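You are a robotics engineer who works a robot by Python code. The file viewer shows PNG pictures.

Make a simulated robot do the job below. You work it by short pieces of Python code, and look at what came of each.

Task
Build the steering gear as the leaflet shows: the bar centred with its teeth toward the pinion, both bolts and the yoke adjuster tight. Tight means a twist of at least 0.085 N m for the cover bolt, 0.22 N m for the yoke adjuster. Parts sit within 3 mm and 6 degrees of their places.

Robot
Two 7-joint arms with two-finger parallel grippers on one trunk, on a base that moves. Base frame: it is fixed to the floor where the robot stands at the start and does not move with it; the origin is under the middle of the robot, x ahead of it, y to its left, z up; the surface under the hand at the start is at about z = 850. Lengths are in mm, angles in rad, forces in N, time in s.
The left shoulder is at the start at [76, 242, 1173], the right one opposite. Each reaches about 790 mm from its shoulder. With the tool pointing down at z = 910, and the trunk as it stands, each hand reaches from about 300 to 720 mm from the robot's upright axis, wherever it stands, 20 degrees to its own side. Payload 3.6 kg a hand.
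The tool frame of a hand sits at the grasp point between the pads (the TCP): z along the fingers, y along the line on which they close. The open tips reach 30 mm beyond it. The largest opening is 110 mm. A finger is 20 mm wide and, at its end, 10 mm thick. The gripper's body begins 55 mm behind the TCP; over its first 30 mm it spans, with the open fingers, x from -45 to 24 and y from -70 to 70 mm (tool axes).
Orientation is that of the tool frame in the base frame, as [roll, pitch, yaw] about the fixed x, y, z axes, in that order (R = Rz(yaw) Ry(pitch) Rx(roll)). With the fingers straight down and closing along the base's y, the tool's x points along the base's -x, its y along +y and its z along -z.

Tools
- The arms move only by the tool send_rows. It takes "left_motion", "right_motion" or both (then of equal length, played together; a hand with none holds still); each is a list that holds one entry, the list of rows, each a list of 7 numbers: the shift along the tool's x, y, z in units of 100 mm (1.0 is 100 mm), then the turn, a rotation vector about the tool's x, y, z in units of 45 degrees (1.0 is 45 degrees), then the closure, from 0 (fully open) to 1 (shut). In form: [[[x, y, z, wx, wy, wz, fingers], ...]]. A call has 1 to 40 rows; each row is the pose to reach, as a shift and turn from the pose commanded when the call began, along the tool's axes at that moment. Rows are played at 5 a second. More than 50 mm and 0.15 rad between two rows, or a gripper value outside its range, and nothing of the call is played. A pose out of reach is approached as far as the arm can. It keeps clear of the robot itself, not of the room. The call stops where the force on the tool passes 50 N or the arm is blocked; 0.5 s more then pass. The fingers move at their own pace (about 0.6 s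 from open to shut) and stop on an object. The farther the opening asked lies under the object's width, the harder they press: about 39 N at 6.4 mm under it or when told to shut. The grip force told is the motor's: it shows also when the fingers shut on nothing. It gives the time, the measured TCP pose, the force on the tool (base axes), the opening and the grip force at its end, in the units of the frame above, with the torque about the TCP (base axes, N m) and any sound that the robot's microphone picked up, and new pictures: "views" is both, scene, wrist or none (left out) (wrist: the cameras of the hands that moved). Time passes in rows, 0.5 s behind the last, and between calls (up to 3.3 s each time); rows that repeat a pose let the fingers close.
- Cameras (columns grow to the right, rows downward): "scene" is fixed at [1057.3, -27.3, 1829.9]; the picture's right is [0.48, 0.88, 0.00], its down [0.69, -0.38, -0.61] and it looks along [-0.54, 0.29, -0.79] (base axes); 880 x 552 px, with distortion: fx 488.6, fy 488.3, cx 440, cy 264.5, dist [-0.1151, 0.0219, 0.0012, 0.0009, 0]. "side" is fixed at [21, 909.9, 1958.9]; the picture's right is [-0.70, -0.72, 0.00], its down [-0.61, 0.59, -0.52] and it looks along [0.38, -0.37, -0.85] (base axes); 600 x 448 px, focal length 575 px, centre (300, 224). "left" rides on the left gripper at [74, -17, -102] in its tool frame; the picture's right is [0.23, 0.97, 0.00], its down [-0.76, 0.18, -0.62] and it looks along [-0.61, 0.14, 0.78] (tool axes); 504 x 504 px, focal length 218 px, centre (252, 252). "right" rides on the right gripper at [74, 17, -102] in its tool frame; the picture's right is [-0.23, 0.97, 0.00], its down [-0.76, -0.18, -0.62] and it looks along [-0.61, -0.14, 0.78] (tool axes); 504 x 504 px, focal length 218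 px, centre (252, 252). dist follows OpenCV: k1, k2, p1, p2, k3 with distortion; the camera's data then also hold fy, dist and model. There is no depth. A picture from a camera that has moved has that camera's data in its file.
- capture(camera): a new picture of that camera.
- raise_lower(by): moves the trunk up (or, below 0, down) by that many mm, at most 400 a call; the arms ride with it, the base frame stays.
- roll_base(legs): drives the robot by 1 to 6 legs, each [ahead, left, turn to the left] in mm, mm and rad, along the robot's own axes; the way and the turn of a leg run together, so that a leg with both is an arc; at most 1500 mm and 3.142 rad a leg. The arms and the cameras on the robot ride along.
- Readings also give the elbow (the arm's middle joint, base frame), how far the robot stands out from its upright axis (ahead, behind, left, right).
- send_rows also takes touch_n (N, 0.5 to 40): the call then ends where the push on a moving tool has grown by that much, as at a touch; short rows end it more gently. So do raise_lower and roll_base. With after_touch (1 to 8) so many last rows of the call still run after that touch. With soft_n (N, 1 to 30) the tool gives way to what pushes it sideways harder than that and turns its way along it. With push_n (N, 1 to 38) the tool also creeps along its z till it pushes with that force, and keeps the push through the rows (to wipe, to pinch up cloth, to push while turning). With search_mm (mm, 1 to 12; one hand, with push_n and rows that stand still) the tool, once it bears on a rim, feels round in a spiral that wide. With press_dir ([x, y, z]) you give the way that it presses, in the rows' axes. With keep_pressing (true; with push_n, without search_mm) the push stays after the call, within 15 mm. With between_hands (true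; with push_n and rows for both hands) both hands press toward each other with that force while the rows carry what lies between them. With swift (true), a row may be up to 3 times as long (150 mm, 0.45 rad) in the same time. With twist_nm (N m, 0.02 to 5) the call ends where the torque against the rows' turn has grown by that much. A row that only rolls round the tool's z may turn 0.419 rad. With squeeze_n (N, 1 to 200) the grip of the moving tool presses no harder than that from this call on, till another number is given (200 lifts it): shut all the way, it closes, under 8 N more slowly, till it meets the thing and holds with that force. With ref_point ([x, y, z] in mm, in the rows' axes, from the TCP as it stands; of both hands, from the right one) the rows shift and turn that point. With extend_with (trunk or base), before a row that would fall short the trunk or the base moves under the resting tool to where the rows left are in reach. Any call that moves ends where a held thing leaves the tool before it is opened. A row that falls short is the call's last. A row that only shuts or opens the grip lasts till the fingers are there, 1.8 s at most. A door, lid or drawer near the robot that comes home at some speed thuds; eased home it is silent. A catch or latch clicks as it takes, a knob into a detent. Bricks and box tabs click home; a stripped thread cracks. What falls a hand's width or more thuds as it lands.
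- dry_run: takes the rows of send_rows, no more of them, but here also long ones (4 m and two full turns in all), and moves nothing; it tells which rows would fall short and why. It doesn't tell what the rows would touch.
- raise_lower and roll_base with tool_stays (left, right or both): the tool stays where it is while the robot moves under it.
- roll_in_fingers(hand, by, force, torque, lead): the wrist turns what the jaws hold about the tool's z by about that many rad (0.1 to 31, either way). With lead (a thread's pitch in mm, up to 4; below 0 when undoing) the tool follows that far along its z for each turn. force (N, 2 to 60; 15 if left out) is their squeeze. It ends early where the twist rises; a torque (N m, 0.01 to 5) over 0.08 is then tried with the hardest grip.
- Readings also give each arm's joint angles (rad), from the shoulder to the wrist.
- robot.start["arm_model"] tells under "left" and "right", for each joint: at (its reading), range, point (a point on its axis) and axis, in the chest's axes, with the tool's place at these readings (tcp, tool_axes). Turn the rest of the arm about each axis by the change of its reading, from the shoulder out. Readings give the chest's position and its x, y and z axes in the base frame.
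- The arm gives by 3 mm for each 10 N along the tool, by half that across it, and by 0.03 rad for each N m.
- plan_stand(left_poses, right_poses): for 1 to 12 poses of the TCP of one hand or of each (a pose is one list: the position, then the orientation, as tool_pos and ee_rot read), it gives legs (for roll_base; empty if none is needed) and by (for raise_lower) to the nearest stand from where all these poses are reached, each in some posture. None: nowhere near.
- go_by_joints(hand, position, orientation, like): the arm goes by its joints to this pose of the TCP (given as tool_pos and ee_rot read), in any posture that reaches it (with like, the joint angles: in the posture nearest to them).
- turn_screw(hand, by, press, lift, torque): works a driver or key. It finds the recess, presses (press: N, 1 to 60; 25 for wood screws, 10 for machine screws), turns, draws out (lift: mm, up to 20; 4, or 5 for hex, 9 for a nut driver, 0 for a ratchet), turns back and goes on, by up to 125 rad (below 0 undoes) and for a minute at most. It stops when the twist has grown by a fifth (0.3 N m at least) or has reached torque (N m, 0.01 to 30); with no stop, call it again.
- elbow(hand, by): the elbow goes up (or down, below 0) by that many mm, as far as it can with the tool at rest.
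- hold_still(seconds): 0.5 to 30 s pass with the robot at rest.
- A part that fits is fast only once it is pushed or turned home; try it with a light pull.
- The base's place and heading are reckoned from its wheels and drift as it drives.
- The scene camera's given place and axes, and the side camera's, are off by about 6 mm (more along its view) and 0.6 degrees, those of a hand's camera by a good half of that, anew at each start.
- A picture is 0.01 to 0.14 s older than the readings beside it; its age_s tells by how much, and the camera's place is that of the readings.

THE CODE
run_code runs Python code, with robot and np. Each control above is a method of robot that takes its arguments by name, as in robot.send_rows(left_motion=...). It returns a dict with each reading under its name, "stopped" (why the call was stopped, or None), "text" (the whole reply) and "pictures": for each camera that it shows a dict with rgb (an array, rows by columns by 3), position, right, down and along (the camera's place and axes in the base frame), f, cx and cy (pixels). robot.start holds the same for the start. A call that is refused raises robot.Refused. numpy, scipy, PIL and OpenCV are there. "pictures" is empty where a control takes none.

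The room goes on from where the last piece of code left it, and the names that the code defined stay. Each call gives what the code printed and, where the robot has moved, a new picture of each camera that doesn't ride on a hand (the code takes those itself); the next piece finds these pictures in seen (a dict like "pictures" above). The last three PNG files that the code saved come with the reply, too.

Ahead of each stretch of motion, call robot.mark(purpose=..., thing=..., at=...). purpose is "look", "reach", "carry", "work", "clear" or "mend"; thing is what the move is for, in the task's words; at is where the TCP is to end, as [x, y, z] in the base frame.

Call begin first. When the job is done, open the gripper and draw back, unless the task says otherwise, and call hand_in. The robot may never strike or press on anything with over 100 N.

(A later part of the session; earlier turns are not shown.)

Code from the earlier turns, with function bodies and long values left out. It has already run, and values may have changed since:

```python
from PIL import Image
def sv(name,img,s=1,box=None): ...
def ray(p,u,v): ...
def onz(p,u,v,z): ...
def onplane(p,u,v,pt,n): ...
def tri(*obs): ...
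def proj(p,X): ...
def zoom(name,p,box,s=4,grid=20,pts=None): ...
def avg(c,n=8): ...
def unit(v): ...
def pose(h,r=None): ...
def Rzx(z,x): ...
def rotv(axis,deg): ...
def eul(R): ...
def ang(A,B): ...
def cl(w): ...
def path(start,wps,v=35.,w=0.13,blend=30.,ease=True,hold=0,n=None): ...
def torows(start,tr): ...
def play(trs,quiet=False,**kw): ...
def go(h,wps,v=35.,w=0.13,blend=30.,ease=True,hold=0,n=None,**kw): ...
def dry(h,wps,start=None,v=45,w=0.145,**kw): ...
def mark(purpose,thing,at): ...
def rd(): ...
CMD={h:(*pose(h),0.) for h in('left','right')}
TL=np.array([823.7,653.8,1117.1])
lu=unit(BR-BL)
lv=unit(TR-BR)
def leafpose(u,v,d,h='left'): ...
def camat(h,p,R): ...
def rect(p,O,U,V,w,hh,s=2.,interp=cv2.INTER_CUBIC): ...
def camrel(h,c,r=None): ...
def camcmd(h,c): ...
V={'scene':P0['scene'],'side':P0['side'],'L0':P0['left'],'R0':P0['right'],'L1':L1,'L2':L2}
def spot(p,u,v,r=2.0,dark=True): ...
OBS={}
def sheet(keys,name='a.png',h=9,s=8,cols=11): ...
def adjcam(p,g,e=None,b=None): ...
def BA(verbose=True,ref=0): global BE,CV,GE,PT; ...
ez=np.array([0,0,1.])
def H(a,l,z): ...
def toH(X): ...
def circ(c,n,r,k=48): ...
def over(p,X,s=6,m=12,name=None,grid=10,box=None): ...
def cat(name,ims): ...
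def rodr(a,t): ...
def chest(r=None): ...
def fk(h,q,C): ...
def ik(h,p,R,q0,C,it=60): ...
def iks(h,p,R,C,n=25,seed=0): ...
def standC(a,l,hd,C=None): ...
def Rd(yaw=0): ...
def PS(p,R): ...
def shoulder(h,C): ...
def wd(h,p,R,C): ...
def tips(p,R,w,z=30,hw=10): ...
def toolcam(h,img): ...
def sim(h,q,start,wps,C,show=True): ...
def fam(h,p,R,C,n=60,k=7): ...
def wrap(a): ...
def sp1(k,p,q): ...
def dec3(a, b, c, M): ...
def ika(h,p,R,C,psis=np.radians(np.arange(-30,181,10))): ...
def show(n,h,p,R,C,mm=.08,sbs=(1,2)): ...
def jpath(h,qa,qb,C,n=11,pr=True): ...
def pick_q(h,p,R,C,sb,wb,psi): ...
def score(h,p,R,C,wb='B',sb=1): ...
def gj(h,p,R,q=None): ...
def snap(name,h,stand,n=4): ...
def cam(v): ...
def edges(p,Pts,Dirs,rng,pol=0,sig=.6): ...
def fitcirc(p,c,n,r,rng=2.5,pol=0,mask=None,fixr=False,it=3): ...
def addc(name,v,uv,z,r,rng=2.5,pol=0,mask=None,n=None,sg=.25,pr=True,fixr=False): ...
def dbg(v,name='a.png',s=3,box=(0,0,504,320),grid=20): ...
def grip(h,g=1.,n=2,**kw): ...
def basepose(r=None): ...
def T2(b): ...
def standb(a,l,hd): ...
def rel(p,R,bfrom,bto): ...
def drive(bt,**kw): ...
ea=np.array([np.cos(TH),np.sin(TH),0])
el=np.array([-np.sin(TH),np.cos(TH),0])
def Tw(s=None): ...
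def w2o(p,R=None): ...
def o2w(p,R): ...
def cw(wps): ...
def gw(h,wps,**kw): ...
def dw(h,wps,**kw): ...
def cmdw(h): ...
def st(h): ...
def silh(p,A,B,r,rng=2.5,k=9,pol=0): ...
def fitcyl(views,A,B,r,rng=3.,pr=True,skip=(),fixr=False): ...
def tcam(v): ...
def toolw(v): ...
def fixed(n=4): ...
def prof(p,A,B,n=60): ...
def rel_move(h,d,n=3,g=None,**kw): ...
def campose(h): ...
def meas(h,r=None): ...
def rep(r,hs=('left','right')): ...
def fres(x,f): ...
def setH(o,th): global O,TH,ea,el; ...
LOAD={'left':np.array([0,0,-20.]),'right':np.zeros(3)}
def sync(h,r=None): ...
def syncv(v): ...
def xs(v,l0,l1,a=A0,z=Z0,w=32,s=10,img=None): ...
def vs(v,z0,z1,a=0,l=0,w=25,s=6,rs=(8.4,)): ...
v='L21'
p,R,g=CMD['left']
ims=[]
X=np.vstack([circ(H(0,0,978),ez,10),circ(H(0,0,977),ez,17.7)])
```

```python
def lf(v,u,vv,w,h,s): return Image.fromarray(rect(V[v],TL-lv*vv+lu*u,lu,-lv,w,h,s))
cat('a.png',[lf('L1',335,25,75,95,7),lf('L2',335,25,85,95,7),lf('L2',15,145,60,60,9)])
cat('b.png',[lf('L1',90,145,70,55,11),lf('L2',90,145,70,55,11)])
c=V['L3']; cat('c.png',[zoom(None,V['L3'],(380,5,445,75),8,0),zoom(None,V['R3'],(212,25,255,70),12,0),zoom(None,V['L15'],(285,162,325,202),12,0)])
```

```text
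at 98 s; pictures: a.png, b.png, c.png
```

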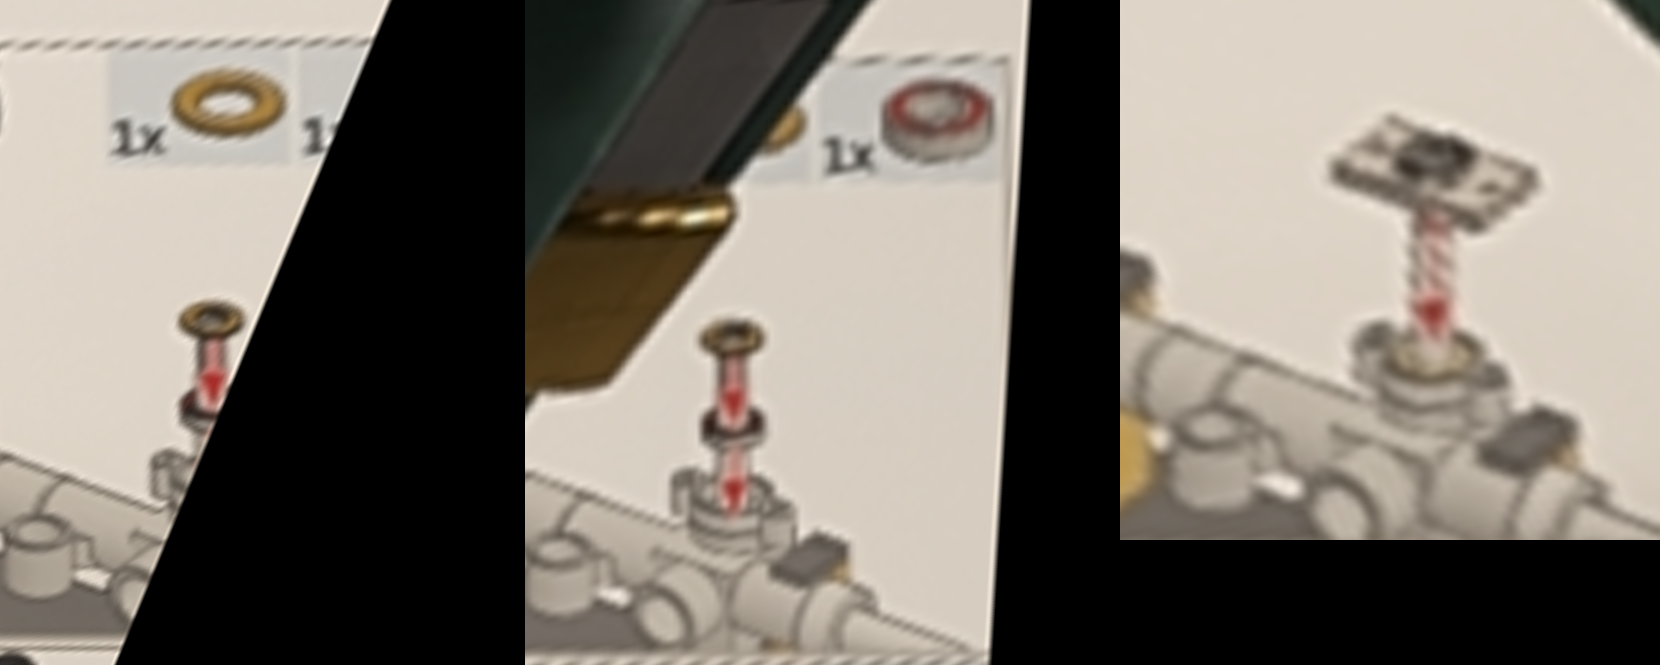

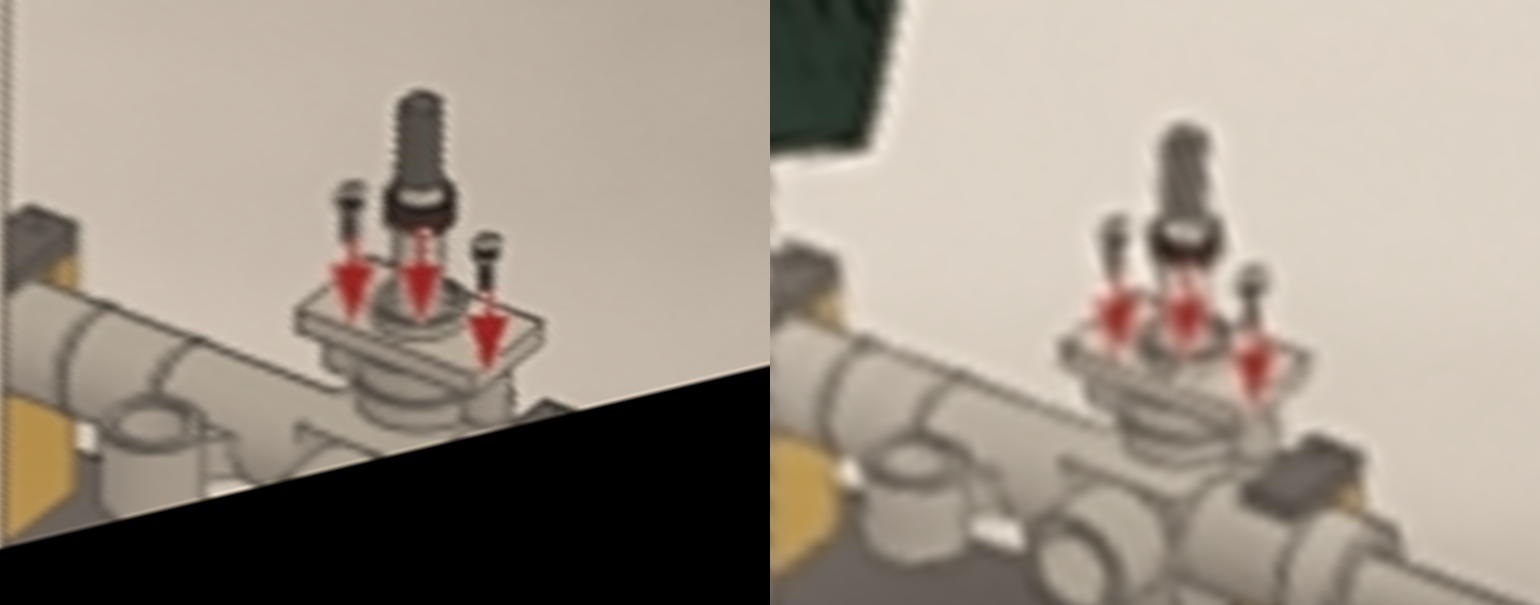

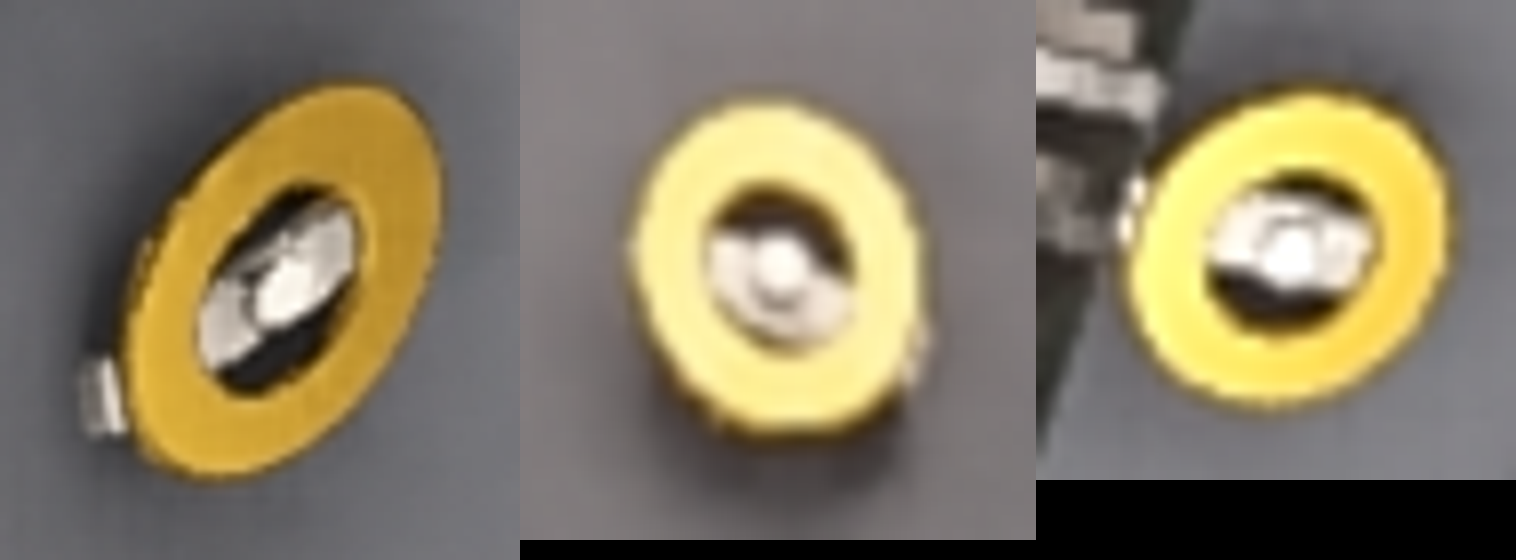

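```python
def Rt(hd,t=31):
    h=rotv(ez,hd)@ea; t=np.radians(t); return Rzx(h*np.sin(t)-ez*np.cos(t),h*np.cos(t)+ez*np.sin(t))
def tcp_for(c,R,delta=2.,sgn=1):
    """TCP so that the pad's lowest corner is at height c[2], delta short of the part's axis at c[:2]"""
    h=unit(np.r_[R[:2,2],0]); return np.array(c,float)-h*delta-R@np.array([-9.5*sgn,0,30])
for n in('bear','washer','cv1','cv2','seal','dust','spring','yoke','pg1','pg2','pg3','b1','b2','tA','sC','y1','y2','orange','blue','bb1','bb2','sl1','sl2'): print(n,toH(PT[n]))
LOAD['left']=np.zeros(3)
RB=Rt(10); pB=tcp_for(np.r_[PT['bear'][:2],856.5],RB)
RW=Rt(-35); pW=tcp_for(np.r_[PT['washer'][:2],857],RW,3)
for hd in(-45,-30,0): show('washer %d'%hd,'left',*w2o(tcp_for(np.r_[PT['washer'][:2],857],Rt(hd),3),Rt(hd)),chest(),sbs=(1,))
show('bear','right',*w2o(pB,RB),chest(),sbs=(1,))
p,R,g=CMD['right']; pw,Rw=cmdw('right')
tr=[(p,R,cl(50))]*2+path((p,R,cl(50)),cw([(pw-el*45+ez*3,Rw),(H(10,-400,1020),Rzx(el+ea*.3-ez*.8,ea)),(pB+ez*50,RB,cl(52))]),v=38,blend=40)
p,R,g=CMD['left']; pw,Rw=cmdw('left')
tl=[(p+ez*3,R,cl(45))]*2+path((p+ez*3,R,cl(45)),cw([(pw+ez*50,Rw),(H(-50,-170,1130),Rt(-70,12)),(pW+ez*110+ea*10+el*20,Rt(-40)),(pW+ez*50,RW,cl(50))]),v=28,blend=40)
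n=max(len(tl),len(tr)); print(len(tl),len(tr)); tl+=[tl[-1]]*(n-len(tl)); tr+=[tr[-1]]*(n-len(tr))
rr=robot.dry_run(left_motion=[torows(CMD['left'],tl+[(*w2o(pW,RW),.5)])],right_motion=[torows(CMD['right'],tr+[(*w2o(pB,RB),.5)])]); print(n,rr['text'])
```

```text
bear [ 121.76 -588.45  863.97]
washer [ -97.41 -383.77  864.63]
cv1 [  93.87 -522.78  862.09]
cv2 [ 133.9  -477.89  862.1 ]
seal [ 199.97 -579.4   862.99]
dust [ 145.25 -658.52  874.27]
spring [  72.97 -615.62  870.34]
yoke [ 216.69 -709.69  881.87]
pg1 [ 165.92 -488.78  862.23]
pg2 [ 166.17 -423.72  861.99]
pg3 [ 174.71 -564.3   864.31]
b1 [ 160.83 -314.59  874.46]
b2 [ 160.5  -359.11  874.36]
tA [ -62.9  -203.05  855.46]
sC [  43.12 -735.19  855.38]
y1 [ 211.47 -325.74  867.72]
y2 [ 189.41 -406.43  867.71]
orange [  93.47 -300.92  883.34]
blue [ 109.15 -247.19  872.7 ]
bb1 [  71.08 -685.91  891.45]
bb2 [ 212.52 -635.4   891.59]
sl1 [ -97.09 -698.96  893.85]
sl2 [ -97.09 -644.27  893.85]
washer -45 
    1A psi -20 .. 140 (17) best 80 [ 1.34  0.44 -1.74  2.34  1.08 -1.63 -1.47] [-101.  -25. 1061.]
    1B psi -20 .. 30 (6) best 30 [ 0.53  0.28 -1.02  2.34  2.7   2.17 -0.31] [-245.  -68.  896.]
washer -30 
    1A psi -20 .. 150 (18) best 80 [ 1.36  0.33 -1.78  2.33  1.15 -1.87 -1.05] [ -91.  -56. 1061.]
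    1B psi -20 .. 50 (8) best 40 [ 0.71  0.29 -1.24  2.33  2.57  2.28  0.07] [-202.  -68.  920.]
washer 0 
    1A psi -20 .. 140 (12) best 80 [ 1.38  0.12 -1.8   2.21  1.53 -2.33 -0.23] [ -80. -122. 1063.]
    1B psi -20 .. 140 (8) best 70 [ 1.23  0.15 -1.69  2.21  2.71  2.51  0.92] [ -99. -114. 1024.]
bear 
    1A psi -20 .. 120 (10) best 110 [ 1.81  0.8  -2.09  1.88 -2.5   1.    0.99] [-138. -820. 1180.]
    1B psi -20 .. 120 (15) best 80 [ 1.21  0.85 -1.32  1.88  1.19 -1.4  -1.82] [-174. -831. 1070.]
23 18
23 every row is in reach
at 98 s; pictures: scene, side
```

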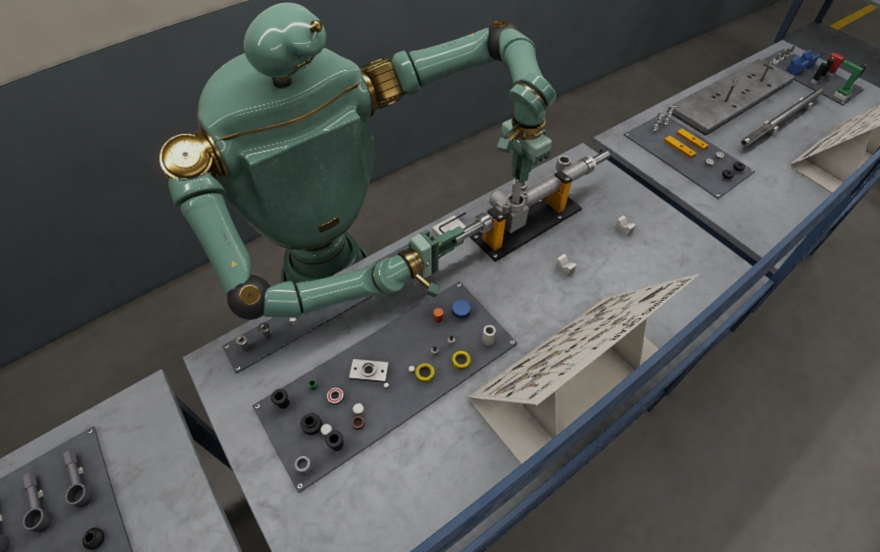

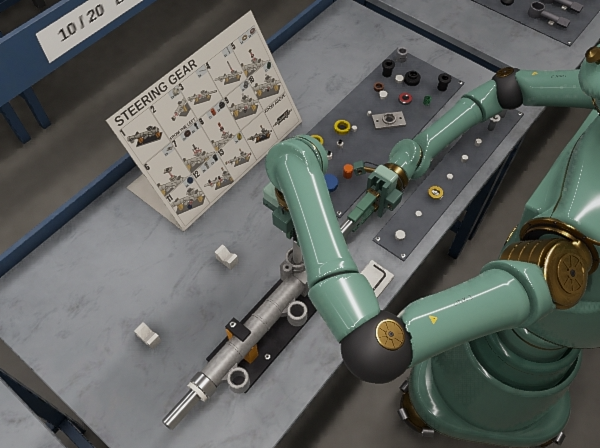

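```python
def sc2(h,p,R,C,wb):
    s=[x for x in ika(h,p,R,C,np.radians(np.arange(60,131,10))) if x[1]==1 and x[2]==wb]
    if not s: return -1
    return max(x[4] for x in s)
def T_(c,hd,t=31): R=Rt(hd,t); return tcp_for(H(*c),R),R
tests={}
for hd in(20,45,70):
    tests['R hi %d'%hd]=('right',*T_((0,0,1110),hd)); tests['R lo %d'%hd]=('right',*T_((0,0,992),hd))
for hd in(-30,-60,-90):
    tests['L hi %d'%hd]=('left',*T_((0,0,1110),hd)); tests['L lo %d'%hd]=('left',*T_((0,0,992),hd))
tests['cover']=('right',*T_((114,-500,857),48)); tests['coverplace90']=('right',*T_((0,0,992),90))
tests['seal']=('right',*T_((200,-579,857),0)); tests['dust']=('right',*T_((145,-658,857),0))
tests['boltR']=('right',H(160,-315,900),Rd(90)); tests['boltR in']=('right',H(0,30,1040),Rd(90));tests['boltL']=('left',H(160,-315,900),Rd(90)); tests['boltL in']=('left',H(0,-30,1040),Rd(90))
sts=[(-450,-230,22),(-450,-280,22),(-480,-250,15),(-480,-300,22),(-450,-320,25),(-500,-260,25),(-450,-180,10)]
print(' '*12,*['%15s'%str(s).replace(' ','') for s in sts])
for n,(h,p,R) in tests.items(): print('%-12s'%n,*['%7.2f/%-7.2f'%(sc2(h,p,R,standC(*s),'A'),sc2(h,p,R,standC(*s),'B')) for s in sts])
for x in ika('left',*w2o(pW,RW),chest()):
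    if x[2]=='B' and x[1]==1 and x[0]>60: print(x[0],x[3],toH(x[5]).round())
```

```text
(-450,-230,22)  (-450,-280,22)  (-480,-250,15)  (-480,-300,22)  (-450,-320,25)  (-500,-260,25)  (-450,-180,10)
R hi 20         0.47/0.47       0.31/0.31       0.26/0.26       0.26/0.26       0.25/0.25       0.48/0.48       0.37/0.37   
R lo 20         0.45/0.48       0.32/0.32       0.27/0.28       0.28/0.28       0.26/0.27       0.47/0.50       0.35/0.37   
R hi 45         0.61/0.61       0.46/0.46       0.40/0.40       0.41/0.41       0.40/0.40       0.62/0.62       0.51/0.51   
R lo 45         0.59/0.62       0.46/0.47       0.41/0.42       0.42/0.43       0.41/0.42       0.61/0.64       0.50/0.51   
R hi 70         0.72/0.72       0.56/0.56       0.49/0.49       0.50/0.50       0.50/0.50       0.71/0.71       0.60/0.60   
R lo 70         0.68/0.68       0.58/0.58       0.51/0.51       0.52/0.52       0.52/0.52       0.73/0.74       0.61/0.61   
L hi -30        0.61/0.61       0.64/0.64       0.62/0.62       0.68/0.79       0.66/0.74       0.68/0.89       0.40/0.40   
L lo -30        0.51/0.51       0.55/0.55       0.52/0.52       0.52/0.70       0.49/0.65       0.54/0.81       0.30/0.30   
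L hi -60        0.30/0.80       0.19/0.86       0.26/0.82       0.13/1.03       0.13/0.98       0.16/0.84       0.55/0.55   
L lo -60        0.23/0.71       0.33/0.76       0.26/0.72       0.31/0.93       0.35/0.89       0.26/0.88       0.36/0.46   
L hi -90        0.16/0.90       0.11/0.96       0.15/0.98       0.14/0.88       0.11/0.90       0.20/0.66       0.13/0.79   
L lo -90        0.37/0.93       0.38/1.00       0.35/1.00       0.40/0.93       0.38/0.95       0.42/0.72       0.37/0.69   
cover           0.54/-0.07      0.47/0.09       0.70/-0.02      0.56/0.12       0.40/0.28       0.66/-0.05      0.75/0.13   
coverplace90    0.76/0.53       0.61/0.48       0.52/0.29       0.55/0.34       0.56/0.46       0.76/0.37       0.63/0.38   
seal            0.49/0.73       0.38/0.66       0.53/0.92       0.41/0.77       0.29/0.59       0.53/0.88       0.65/0.74   
dust            0.43/0.53       0.38/0.57       0.60/0.75       0.38/0.65       0.29/0.48       0.44/0.62       0.76/0.49   
boltR           0.76/0.92       0.75/0.92       0.79/0.93       0.78/0.92       0.69/0.92       0.79/0.92       0.78/0.92   
boltR in        0.30/0.30       0.05/0.05      -1.00/-1.00     -1.00/-1.00     -1.00/-1.00      0.21/0.21       0.14/0.14   
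boltL          -1.00/-1.00     -1.00/-1.00     -1.00/-1.00     -1.00/-1.00     -1.00/-1.00     -1.00/-1.00     -1.00/-1.00  
boltL in        0.28/0.65       0.29/0.76       0.29/0.81       0.34/0.72       0.36/0.75       0.30/0.50       0.36/0.75   
70 [ 1.19  0.39 -1.62  2.34  3.04  1.9   0.64] [-116.  -40. 1021.]
80 [ 1.36  0.37 -1.77  2.34 -3.13  1.79  0.84] [ -94.  -45. 1061.]
90 [ 1.52  0.33 -1.9   2.34 -3.04  1.66  1.04] [ -77.  -57. 1102.]
100 [ 1.67  0.27 -2.03  2.34 -2.97  1.54  1.22] [ -67.  -74. 1143.]
110 [ 1.8   0.2  -2.14  2.34 -2.91  1.42  1.41] [ -62.  -95. 1183.]
120 [ 1.93  0.11 -2.24  2.34 -2.87  1.3   1.6 ] [ -63. -122. 1221.]
130 [ 2.05  0.   -2.33  2.34 -2.85  1.18  1.8 ] [ -71. -152. 1255.]
140 [ 2.16 -0.11 -2.4   2.34 -2.86  1.07  2.  ] [ -84. -185. 1284.]
140 [-0.98 -3.04  0.74  2.34 -2.86  1.07  2.  ] [ -84. -185. 1284.]
150 [ 2.26 -0.22 -2.46  2.34 -2.89  0.96  2.22] [-103. -219. 1308.]
150 [-0.88 -2.92  0.68  2.34 -2.89  0.96  2.22] [-103. -219. 1308.]
160 [ 2.36 -0.35 -2.52  2.34 -2.96  0.88  2.45] [-127. -254. 1326.]
160 [-0.78 -2.79  0.62  2.34 -2.96  0.88  2.45] [-127. -254. 1326.]
170 [ 2.45 -0.48 -2.56  2.34 -3.06  0.81  2.71] [-156. -289. 1336.]
170 [-0.69 -2.67  0.58  2.34 -3.06  0.81  2.71] [-156. -289. 1336.]
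180 [ 2.55 -0.61 -2.59  2.34  3.09  0.77  2.98] [-187. -322. 1340.]
180 [-0.59 -2.54  0.55  2.34  3.09  0.77  2.98] [-187. -322. 1340.]
at 98 s; pictures: none, as the robot has not moved
```

```python
for hd in(-25,-15,-5):
    R=Rt(hd); p=tcp_for(np.r_[PT['washer'][:2],857],R,3)
    s=[x for x in ika('left',*w2o(p,R),chest()) if x[2]=='B' and x[1]==1 and x[0]>=70]; b=max(s,key=lambda x:x[4]); print(hd,b[0],b[3],'%.2f'%b[4])
    dw('left',[(cmdw('left')[0]+ez*50,None),(H(-50,-170,1130),Rt(-70,12)),(p+ez*110+ea*10+el*20,R),(p,R)])
kp={'tipL':{'L19':(328,120.3),'R2':(207.3,77.3),'L0':(315.5,115.7),'R1':(175,142.3),'side':(360.3,304.3)},
    'tipS':{'L19':(334,44.3),'R2':(215.3,148.5),'L0':(256.3,131.7),'R1':(135,174.7),'R5':(219,201.8)}}
for k,d in kp.items(): X,e=tri(*[(cam(v),*uv) for v,uv in d.items()]); print(k,toH(X),e)
cat('a.png',[Image.fromarray(rect(cam(v),H(-135,-165,zz),el,ea,110,70,7)) for v,zz in(('L19',868),('R2',868))])
cat('b.png',[zoom(None,V['L15'],(80,140,125,205),9,10),zoom(None,V['R3'],(375,50,415,110),10,10),zoom(None,V['L4'],(190,232,245,290),10,10)])
```

```text
-25 150 [ 2.27 -0.28 -2.42  2.32 -2.77  1.03  2.3 ] 0.10
14 rows: left hand would fall short: row 13 (row 13: the arm would meet the other arm; short by 34.0 mm and 0.0 rad; another posture of the arm reaches the last pose; with extend_with the robot looks for a place from which the rows are in reach)
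-15 140 [ 2.17 -0.23 -2.33  2.29 -2.66  1.22  2.2 ] 0.17
15 rows: left hand would fall short: row 14, 15 (row 14: the arm would meet the robot's body; short by 29.0 mm and 0.0 rad; the last pose is in reach with the trunk moved by 50.0 mm; with extend_with the robot looks for a place from which the rows are in reach)
-5 130 [ 2.05 -0.19 -2.24  2.24 -2.61  1.44  2.12] 0.22
16 rows: left hand would fall short: row 15, 16 (row 15: the arm would meet the robot's body; short by 46.0 mm and 0.0 rad; the last pose is in reach with the trunk moved by 50.0 mm; with extend_with the robot looks for a place from which the rows are in reach)
tipL [-128.83  -47.04  865.15] [0.28 0.53 0.59 0.97 0.24]
tipS [ -96.23 -139.16  866.34] [0.92 0.31 0.43 0.59 1.24]
at 98 s; pictures: scene, side, a.png, b.png
```

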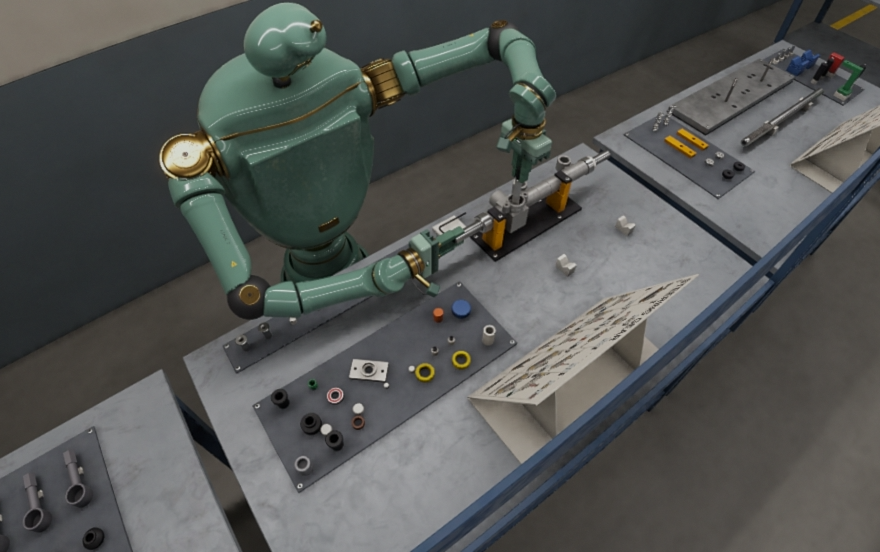

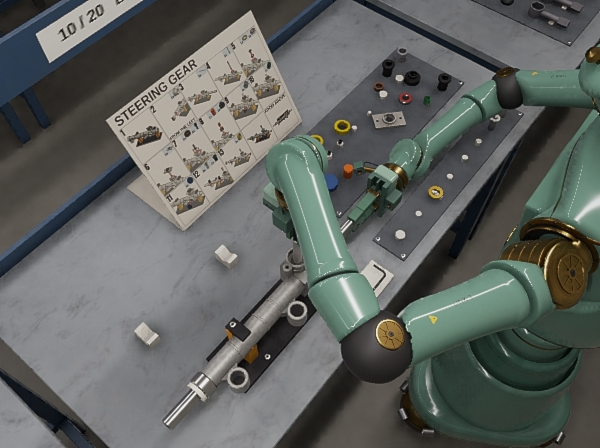

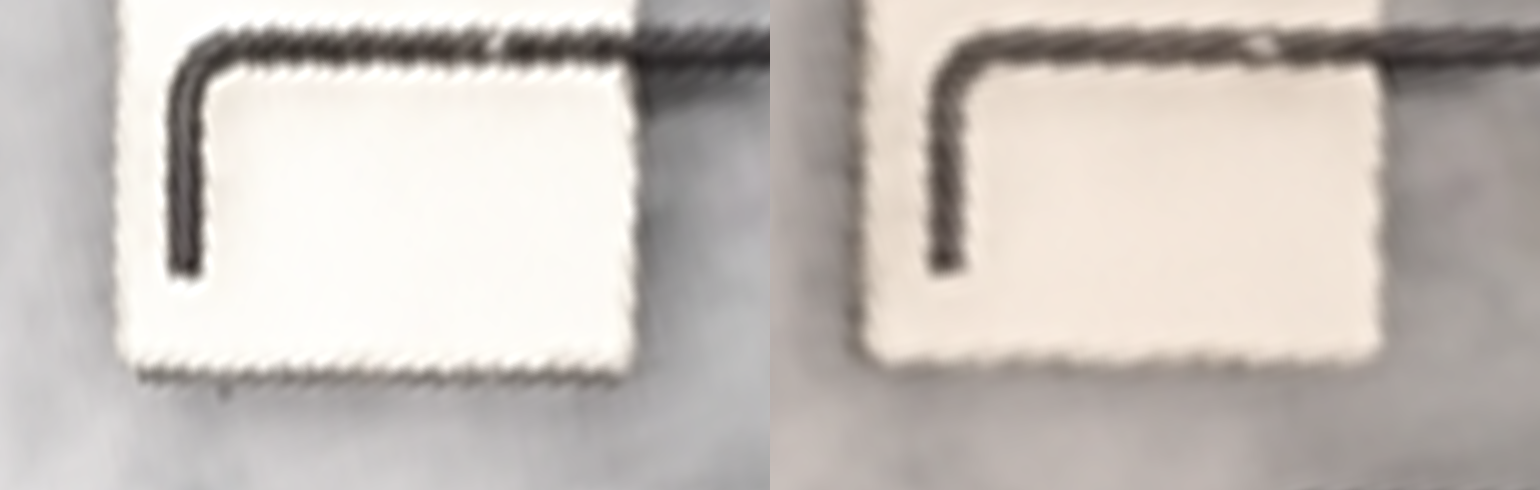

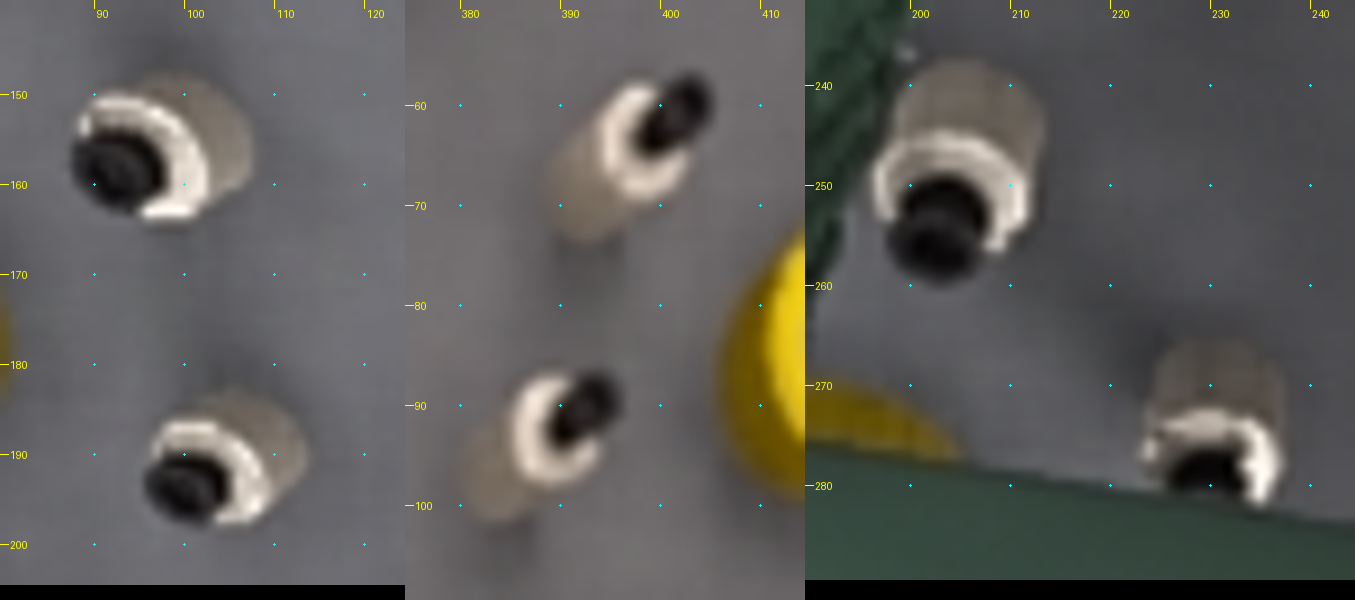

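```python
def both(tl,tr,extra=None,run=True,**kw):
    n=max(len(tl),len(tr)); tl=tl+[tl[-1]]*(n-len(tl)); tr=tr+[tr[-1]]*(n-len(tr))
    a,b=(tl,tr) if extra is None else (tl+[extra[0] or tl[-1]],tr+[extra[1] or tr[-1]])
    k=max(1,int(np.ceil(len(a)/40))); a=a[::-1][::k][::-1]; b=b[::-1][::k][::-1]
    rr=robot.dry_run(left_motion=[torows(CMD['left'],a)],right_motion=[torows(CMD['right'],b)]); print(n,rr['text'])
    if 'every row' in rr['text'] and run:
        r=play({'left':tl,'right':tr},**kw); st('left'); st('right'); return r
    return 'every row' in rr['text']
def leave(h,g,wps,wait=2,**kw):
    p,R,_=CMD[h]; return [(p,R,g)]*wait+path((p,R,g),cw(wps),**kw)
pwr,Rwr=cmdw('right'); pwl,Rwl=cmdw('left')
tr=leave('right',cl(50),[(pwr-el*45+ez*3,Rwr),(H(10,-400,1020),Rzx(el+ea*.3-ez*.8,ea)),(pB+ez*50,RB,cl(52))],v=38,blend=40)
mark('reach','bearing and washer',pB)
for hd in(-25,-30,-35):
    RW=Rt(hd); pW=tcp_for(np.r_[PT['washer'][:2],858],RW,3)
    tl=leave('left',cl(45),[(pwl+ez*54,Rwl),(H(-50,-170,1130),Rt(-70,12)),(pW+ez*110+ea*10+el*20,RW),(pW+ez*50,RW,cl(50))],v=28,blend=40)
    r=both(tl,tr,[(*w2o(pW,RW),.5),(*w2o(pB,RB),.5)])
    if r: break
print(hd)
c=snap('L22','left',2); c=snap('R8','right',2)
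zoom('a.png',cam('L22'),(60,0,440,300),3.5); zoom('b.png',cam('R8'),(60,0,440,300),3.5)
```

```text
23 every row is in reach
t 107.2 stopped: None
  left [338.4 162.3 936.9] F [0.2, -0.2, 0.4] mean None T [0.05, 0.0, -0.02] w 49.7 gf 0.0 q [2.19, -0.019, -2.197, 2.381, -2.63, 1.244, 1.871]
  right [578.4 -22.6 938.9] F [-0.2, 0.2, 0.5] mean None T [0.0, -0.02, 0.03] w 51.3 gf 0.0 q [1.941, 0.826, -2.091, 1.939, 1.321, -1.059, -1.663]
   H cmd [-106.75 -379.41  938.61] meas [-106.57 -380.21  936.9 ] F(a,l,z) [ 0.17 -0.22  0.4 ] T [ 0.05 -0.01 -0.02]
   H cmd [ 112.59 -590.07  937.11] meas [ 112.21 -589.79  938.9 ] F(a,l,z) [-0.17  0.22  0.5 ] T [-0.   -0.02  0.03]
-25
at 107 s; pictures: scene, side, a.png, b.png
```

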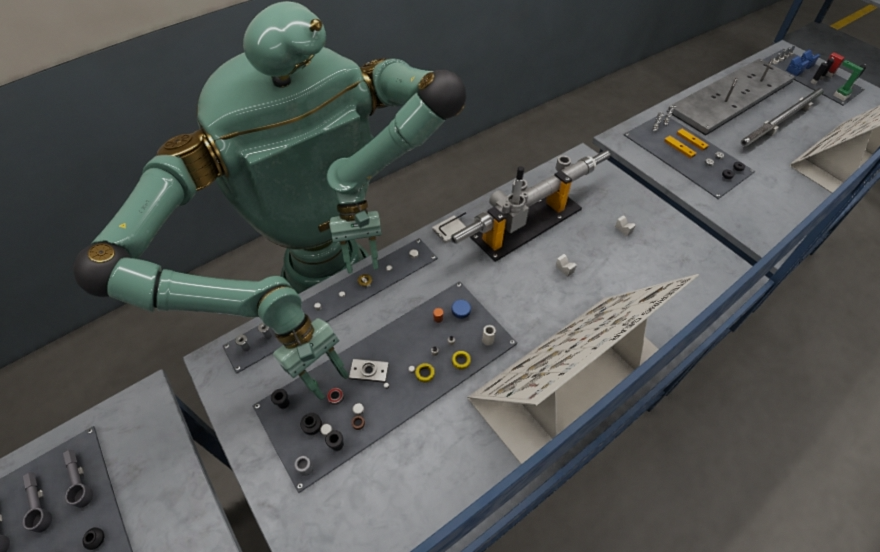

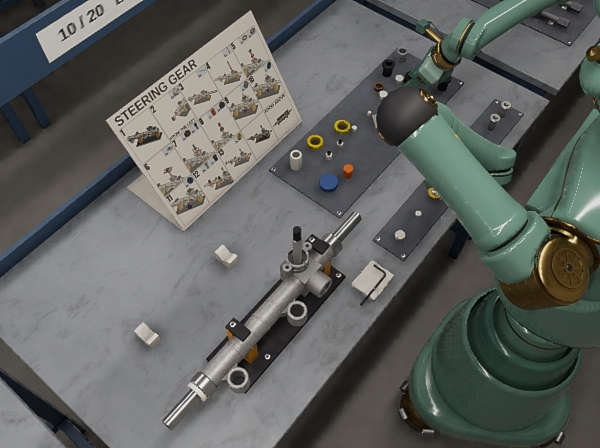

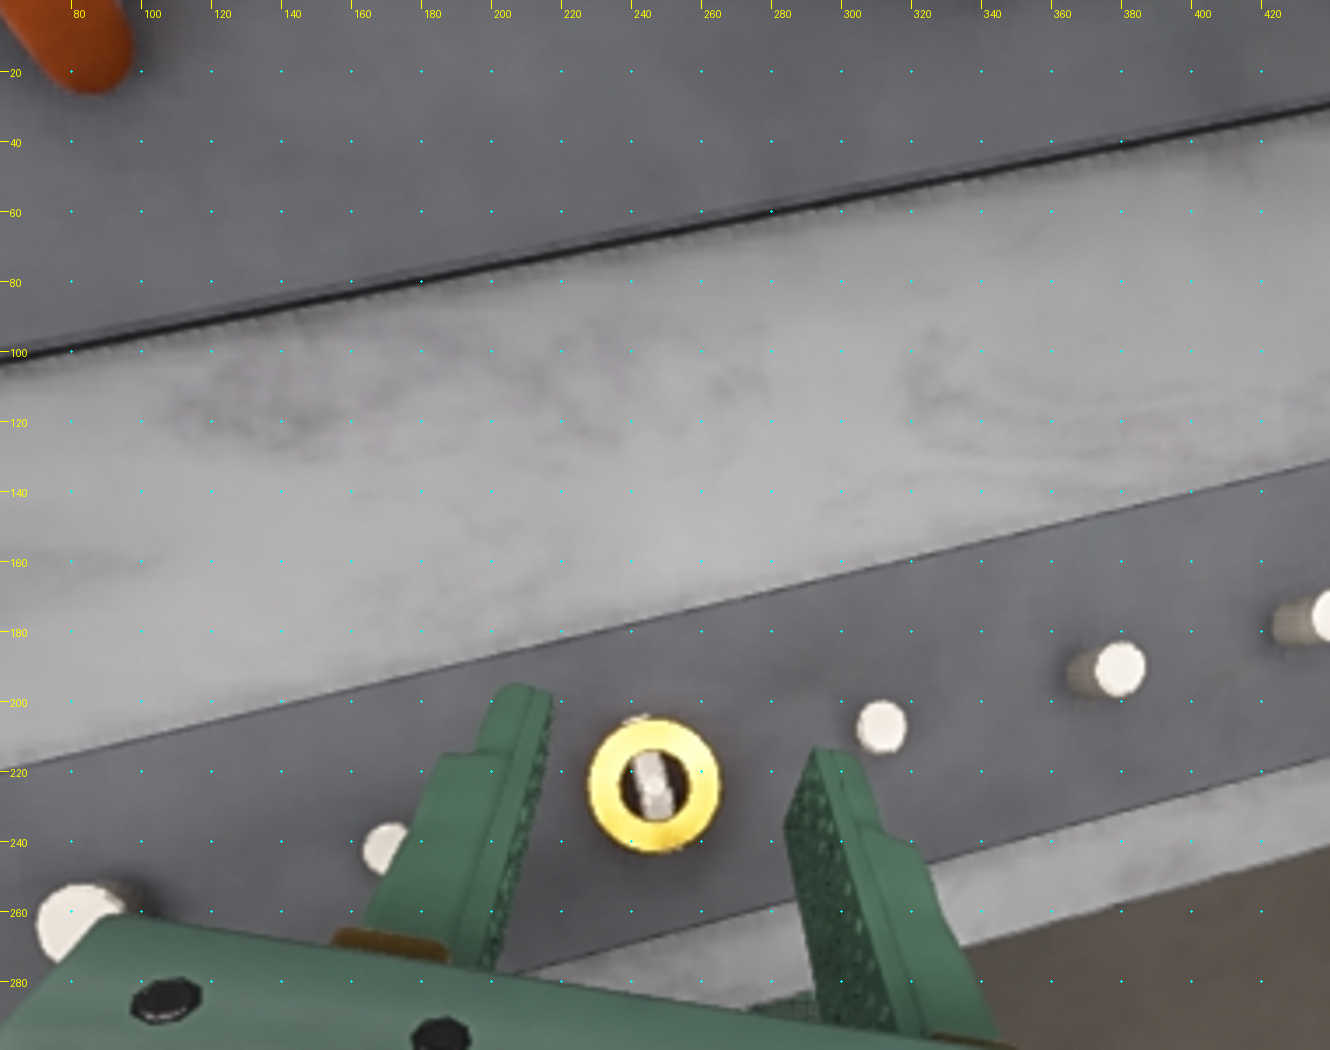

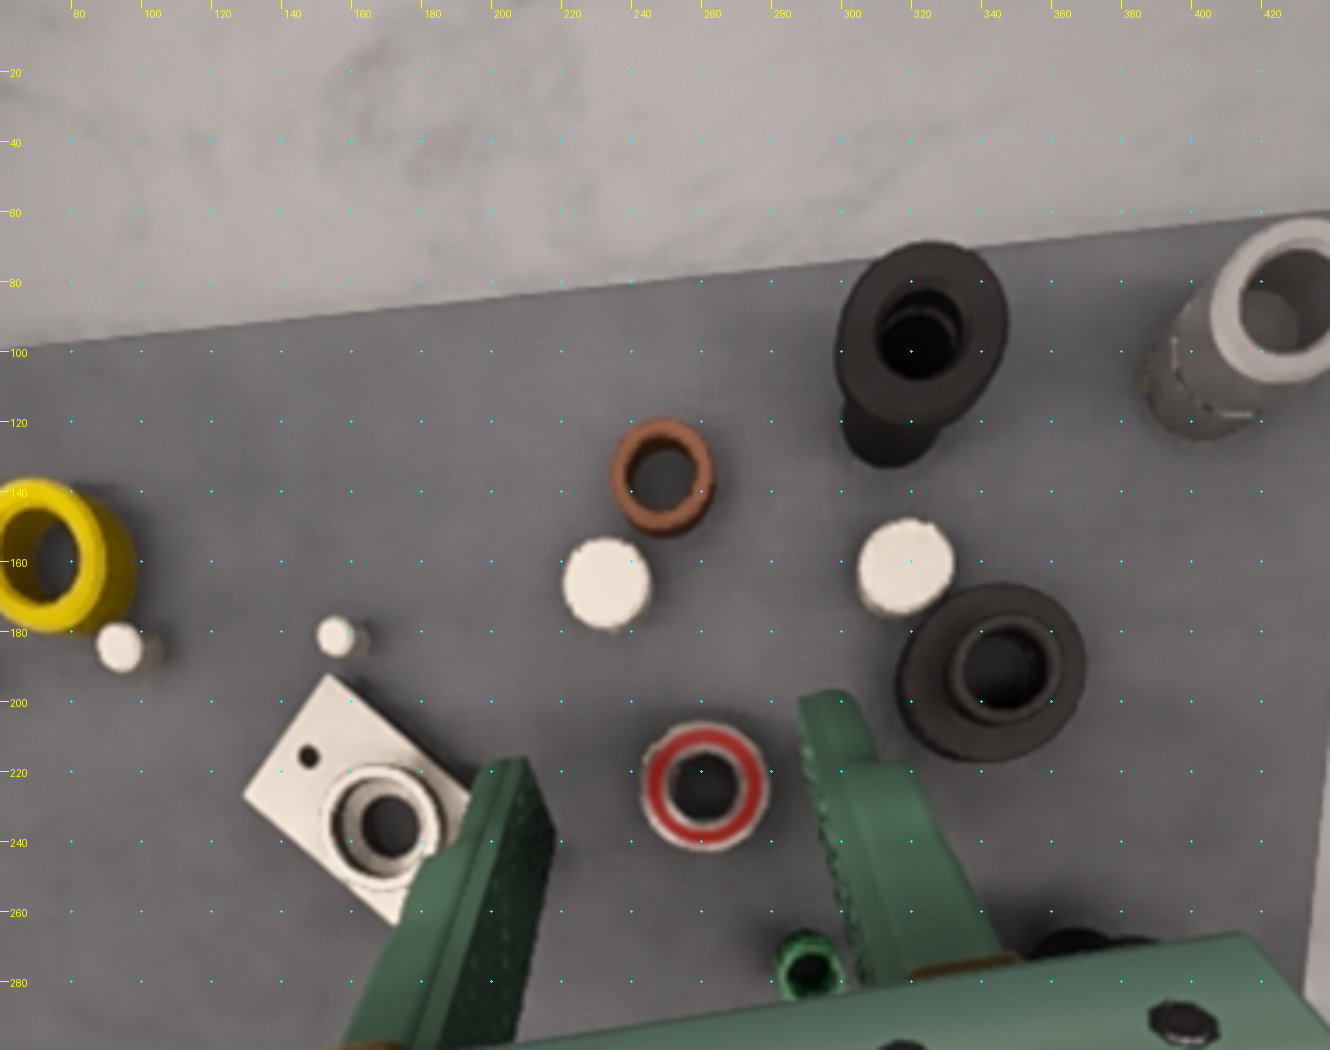

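```python
v='L22'
for n,uv,r_,pol in[('washer',(246.5,224),16.7,-1),('p3',(311.5,207),7,-1),('p4',(379.7,190.5),7,-1),('p5',(443,175),7,-1)]: addc(n,v,uv,PT[n][2],r_,1.5,pol,sg=.25)
OBS[('p2',v)]=(171,242,.5); print(fitcirc(cam(v),onz(cam(v),246.5,224,864.6),ez,8.8,1.2,1,mask=lambda d:abs(d@el)>.5))
v='R8'
for n,uv,r_,pol in[('bear',(261,224),16.7,-1),('seal',(249,134),12.5,-1),('pg3',(233,166),11,-1),('pg1',(155.5,181.3),5.1,-1),('pg2',(93.5,184.3),6.5,-1),('cv2',(147.7,215.7),3.3,1),('dust',(347,190.5),9,1),('bb2',(322.5,95),8.5,1),('yoke',(430,85),14.5,-1)]: addc(n,v,uv,PT[n][2],r_,1.5,pol,sg=.25)
addc('pg4',v,(318.3,161),864.3,11,1.5,-1); OBS[('pg4','scene')]=(325.7,427.7,.4);OBS[('pg4','R0')]=(232,280.3,.4)
addc('cvb',v,(168.7,235.5),867,16.3,1.2,-1); addc('cvb','L4',(108,52),867,16.3,1.2,-1,mask=lambda d:d@el<0 or d@ea>0);
OBS[('spring',v)]=(291.3,277.3,.4)
print(fitcirc(cam(v),onz(cam(v),261,224,864),ez,9,1.2,1))
BA()
for n in('bear','washer','seal','dust','bb2','yoke','cvb','cv2','pg3','spring'): print(n,toH(PT[n]))
print(toH(toolw('L22')[0]),toH(toolw('R8')[0]))
dbg('R8',box=(60,50,460,300),s=3.5)
```

```text
washer L22 H [ -97.26 -385.28  864.63] r 16.98 s 0.10
p3 L22 H [ -96.9  -450.05  859.55] r 6.87 s 0.13
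p4 L22 H [ -97.22 -515.24  867.2 ] r 7.07 s 0.14
p5 L22 H [ -97.18 -581.3   866.17] r 7.14 s 0.10
(array([354.21, 156.29, 864.6 ]), np.float64(9.276064699405891), np.float64(0.07698487808642657))
bear R8 H [ 121.37 -589.4   863.97] r 16.88 s 0.16
seal R8 H [ 198.64 -580.09  862.99] r 12.55 s 0.18
pg3 R8 H [ 173.47 -565.42  864.31] r 10.87 s 0.18
pg1 R8 H [ 164.09 -490.16  862.23] r 4.96 s 0.12
pg2 R8 H [ 164.37 -425.33  861.99] r 6.65 s 0.15
cv2 R8 H [ 132.33 -479.1   862.1 ] r 2.97 s 0.05
dust R8 H [ 147.22 -660.71  874.27] r 9.51 s 0.22
bb2 R8 H [ 210.9  -636.97  891.59] r 8.34 s 0.16
yoke R8 H [ 215.58 -710.77  881.87] r 14.95 s 0.15
pg4 R8 H [ 173.43 -639.37  864.3 ] r 10.83 s 0.26
cvb R8 H [ 112.45 -500.9   867.  ] r 16.62 s 0.22
cvb L4 H [ 114.61 -501.1   867.  ] r 16.77 s 0.07
(array([596.01, -19.85, 864.  ]), np.float64(9.054781419267625), np.float64(0.1118637197259512))
{'scene': array([3.9 , 4.82, 4.76, 0.28, 0.33, 0.59]), 'side': array([-2.46,  0.93,  5.78,  0.03, -0.02, -0.22]), 'left': array([-0.73,  0.87, -1.4 , -0.09, -0.  ,  0.21]), 'right': array([ 1.01, -0.86, -1.  , -0.34, -0.1 ,  0.09])} {1: array([ 5.14, -4.38,  0.54]), 2: array([ 2.75, -2.32,  0.79])} finger [ 9.34 29.7   0.7 ] 0.26032700732492775
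L0 rms 0.34 []
L12 rms 0.05 []
L14 rms 0.22 []
L15 rms 0.23 []
L17 rms 0.22 []
L18 rms 0.13 []
L19 rms 0.10 []
L20 rms 0.13 []
L21 rms 0.17 []
L22 rms 0.16 []
L3 rms 0.28 []
L4 rms 0.30 []
L6 rms 0.10 []
L7 rms 0.75 [('blue', 1.0), ('clL', 1.0), ('ear1', 1.1)]
R0 rms 0.39 [('dust', 1.3)]
R1 rms 0.18 []
R2 rms 0.16 []
R3 rms 0.34 []
R4 rms 0.48 []
R6 rms 0.73 []
R8 rms 0.12 []
scene rms 0.38 []
side rms 0.34 []
bear [ 122.3  -588.52  864.42]
washer [ -97.48 -383.97  864.96]
seal [ 199.75 -579.4   863.44]
dust [ 147.71 -659.32  876.82]
bb2 [ 212.14 -636.35  891.64]
yoke [ 216.55 -710.4   881.99]
cvb [ 113.66 -500.69  869.1 ]
cv2 [ 133.59 -478.03  862.5 ]
pg3 [ 174.66 -564.5   864.4 ]
spring [  74.06 -615.77  870.05]
[-106.39 -378.79  936.93] [ 111.97 -588.58  938.33]
at 107 s; pictures: a.png
```

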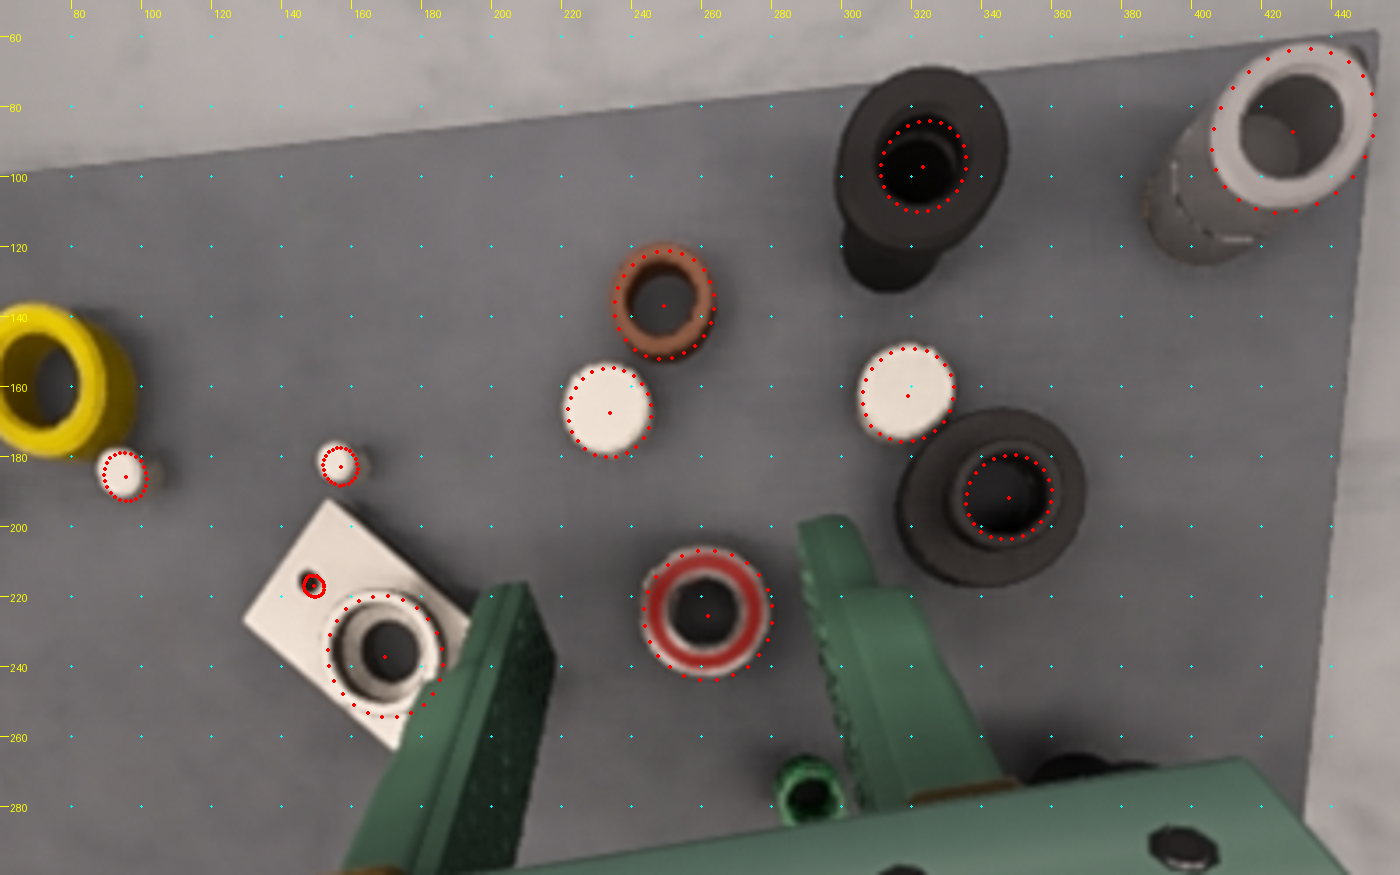

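```python
syncv('L22'); syncv('R8')
pB=tcp_for(np.r_[PT['bear'][:2],856.7],RB,1.5); pW=tcp_for(np.r_[PT['washer'][:2],858.5],RW,2.5)
tl=path(CMD['left'],cw([(pW,RW,cl(44))]),v=16); tr=path(CMD['right'],cw([(pB,RB,cl(44))]),v=16)
r=both(tl+[tl[-1]],tr+[tr[-1]])
r=play({h:[(*CMD[h][:2],1.)] for h in CMD}); st('left'); st('right')
c=snap('L23','left',2); c=snap('R9','right',2)
cat('a.png',[zoom(None,cam(v),(180,165,330,290),5.4) for v in('L23','R9')])
```

```text
7 every row is in reach
t 109.3 stopped: None
  left [337.4 161.1 891.3] F [0.4, 0.3, -0.8] mean None T [-0.03, 0.03, 0.03] w 44.0 gf 0.1 q [2.07, -0.079, -2.295, 2.321, -2.78, 1.272, 1.934]
  right [581.4 -24.4 889.5] F [0.1, 0.1, 0.2] mean None T [0.0, 0.0, -0.03] w 44.6 gf 0.1 q [1.82, 0.799, -2.098, 1.878, 1.182, -0.991, -1.63]
   H cmd [-106.37 -379.83  889.11] meas [-107.67 -380.98  891.3 ] F(a,l,z) [ 0.43  0.25 -0.8 ] T [-0.03  0.03  0.03]
   H cmd [ 113.62 -590.05  887.31] meas [ 115.   -591.61  889.5 ] F(a,l,z) [0.11 0.09 0.2 ] T [ 0.    0.   -0.03]
t 110.2 stopped: None
  left [337.2 161.4 891. ] F [-0.2, -1.0, 1.1] mean [-0.21, -0.14, 0.73] T [0.0, -0.02, -0.01] w 33.3 gf 38.7 q [2.068, -0.077, -2.297, 2.321, -2.784, 1.272, 1.934]
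  right [581.  -24.6 889.4] F [0.5, -0.1, 2.6] mean [0.38, 0.06, 1.04] T [-0.03, -0.02, 0.01] w 33.8 gf 39.3 q [1.819, 0.801, -2.098, 1.88, 1.18, -0.993, -1.628]
   H cmd [-106.37 -379.83  889.11] meas [-107.84 -380.66  891.  ] F(a,l,z) [-0.32 -0.97  1.1 ] T [-0.   -0.02 -0.01]
   H cmd [ 113.62 -590.05  887.31] meas [ 114.58 -591.76  889.4 ] F(a,l,z) [ 0.48 -0.16  2.6 ] T [-0.03 -0.02  0.01]
at 110 s; pictures: scene, side, a.png
```

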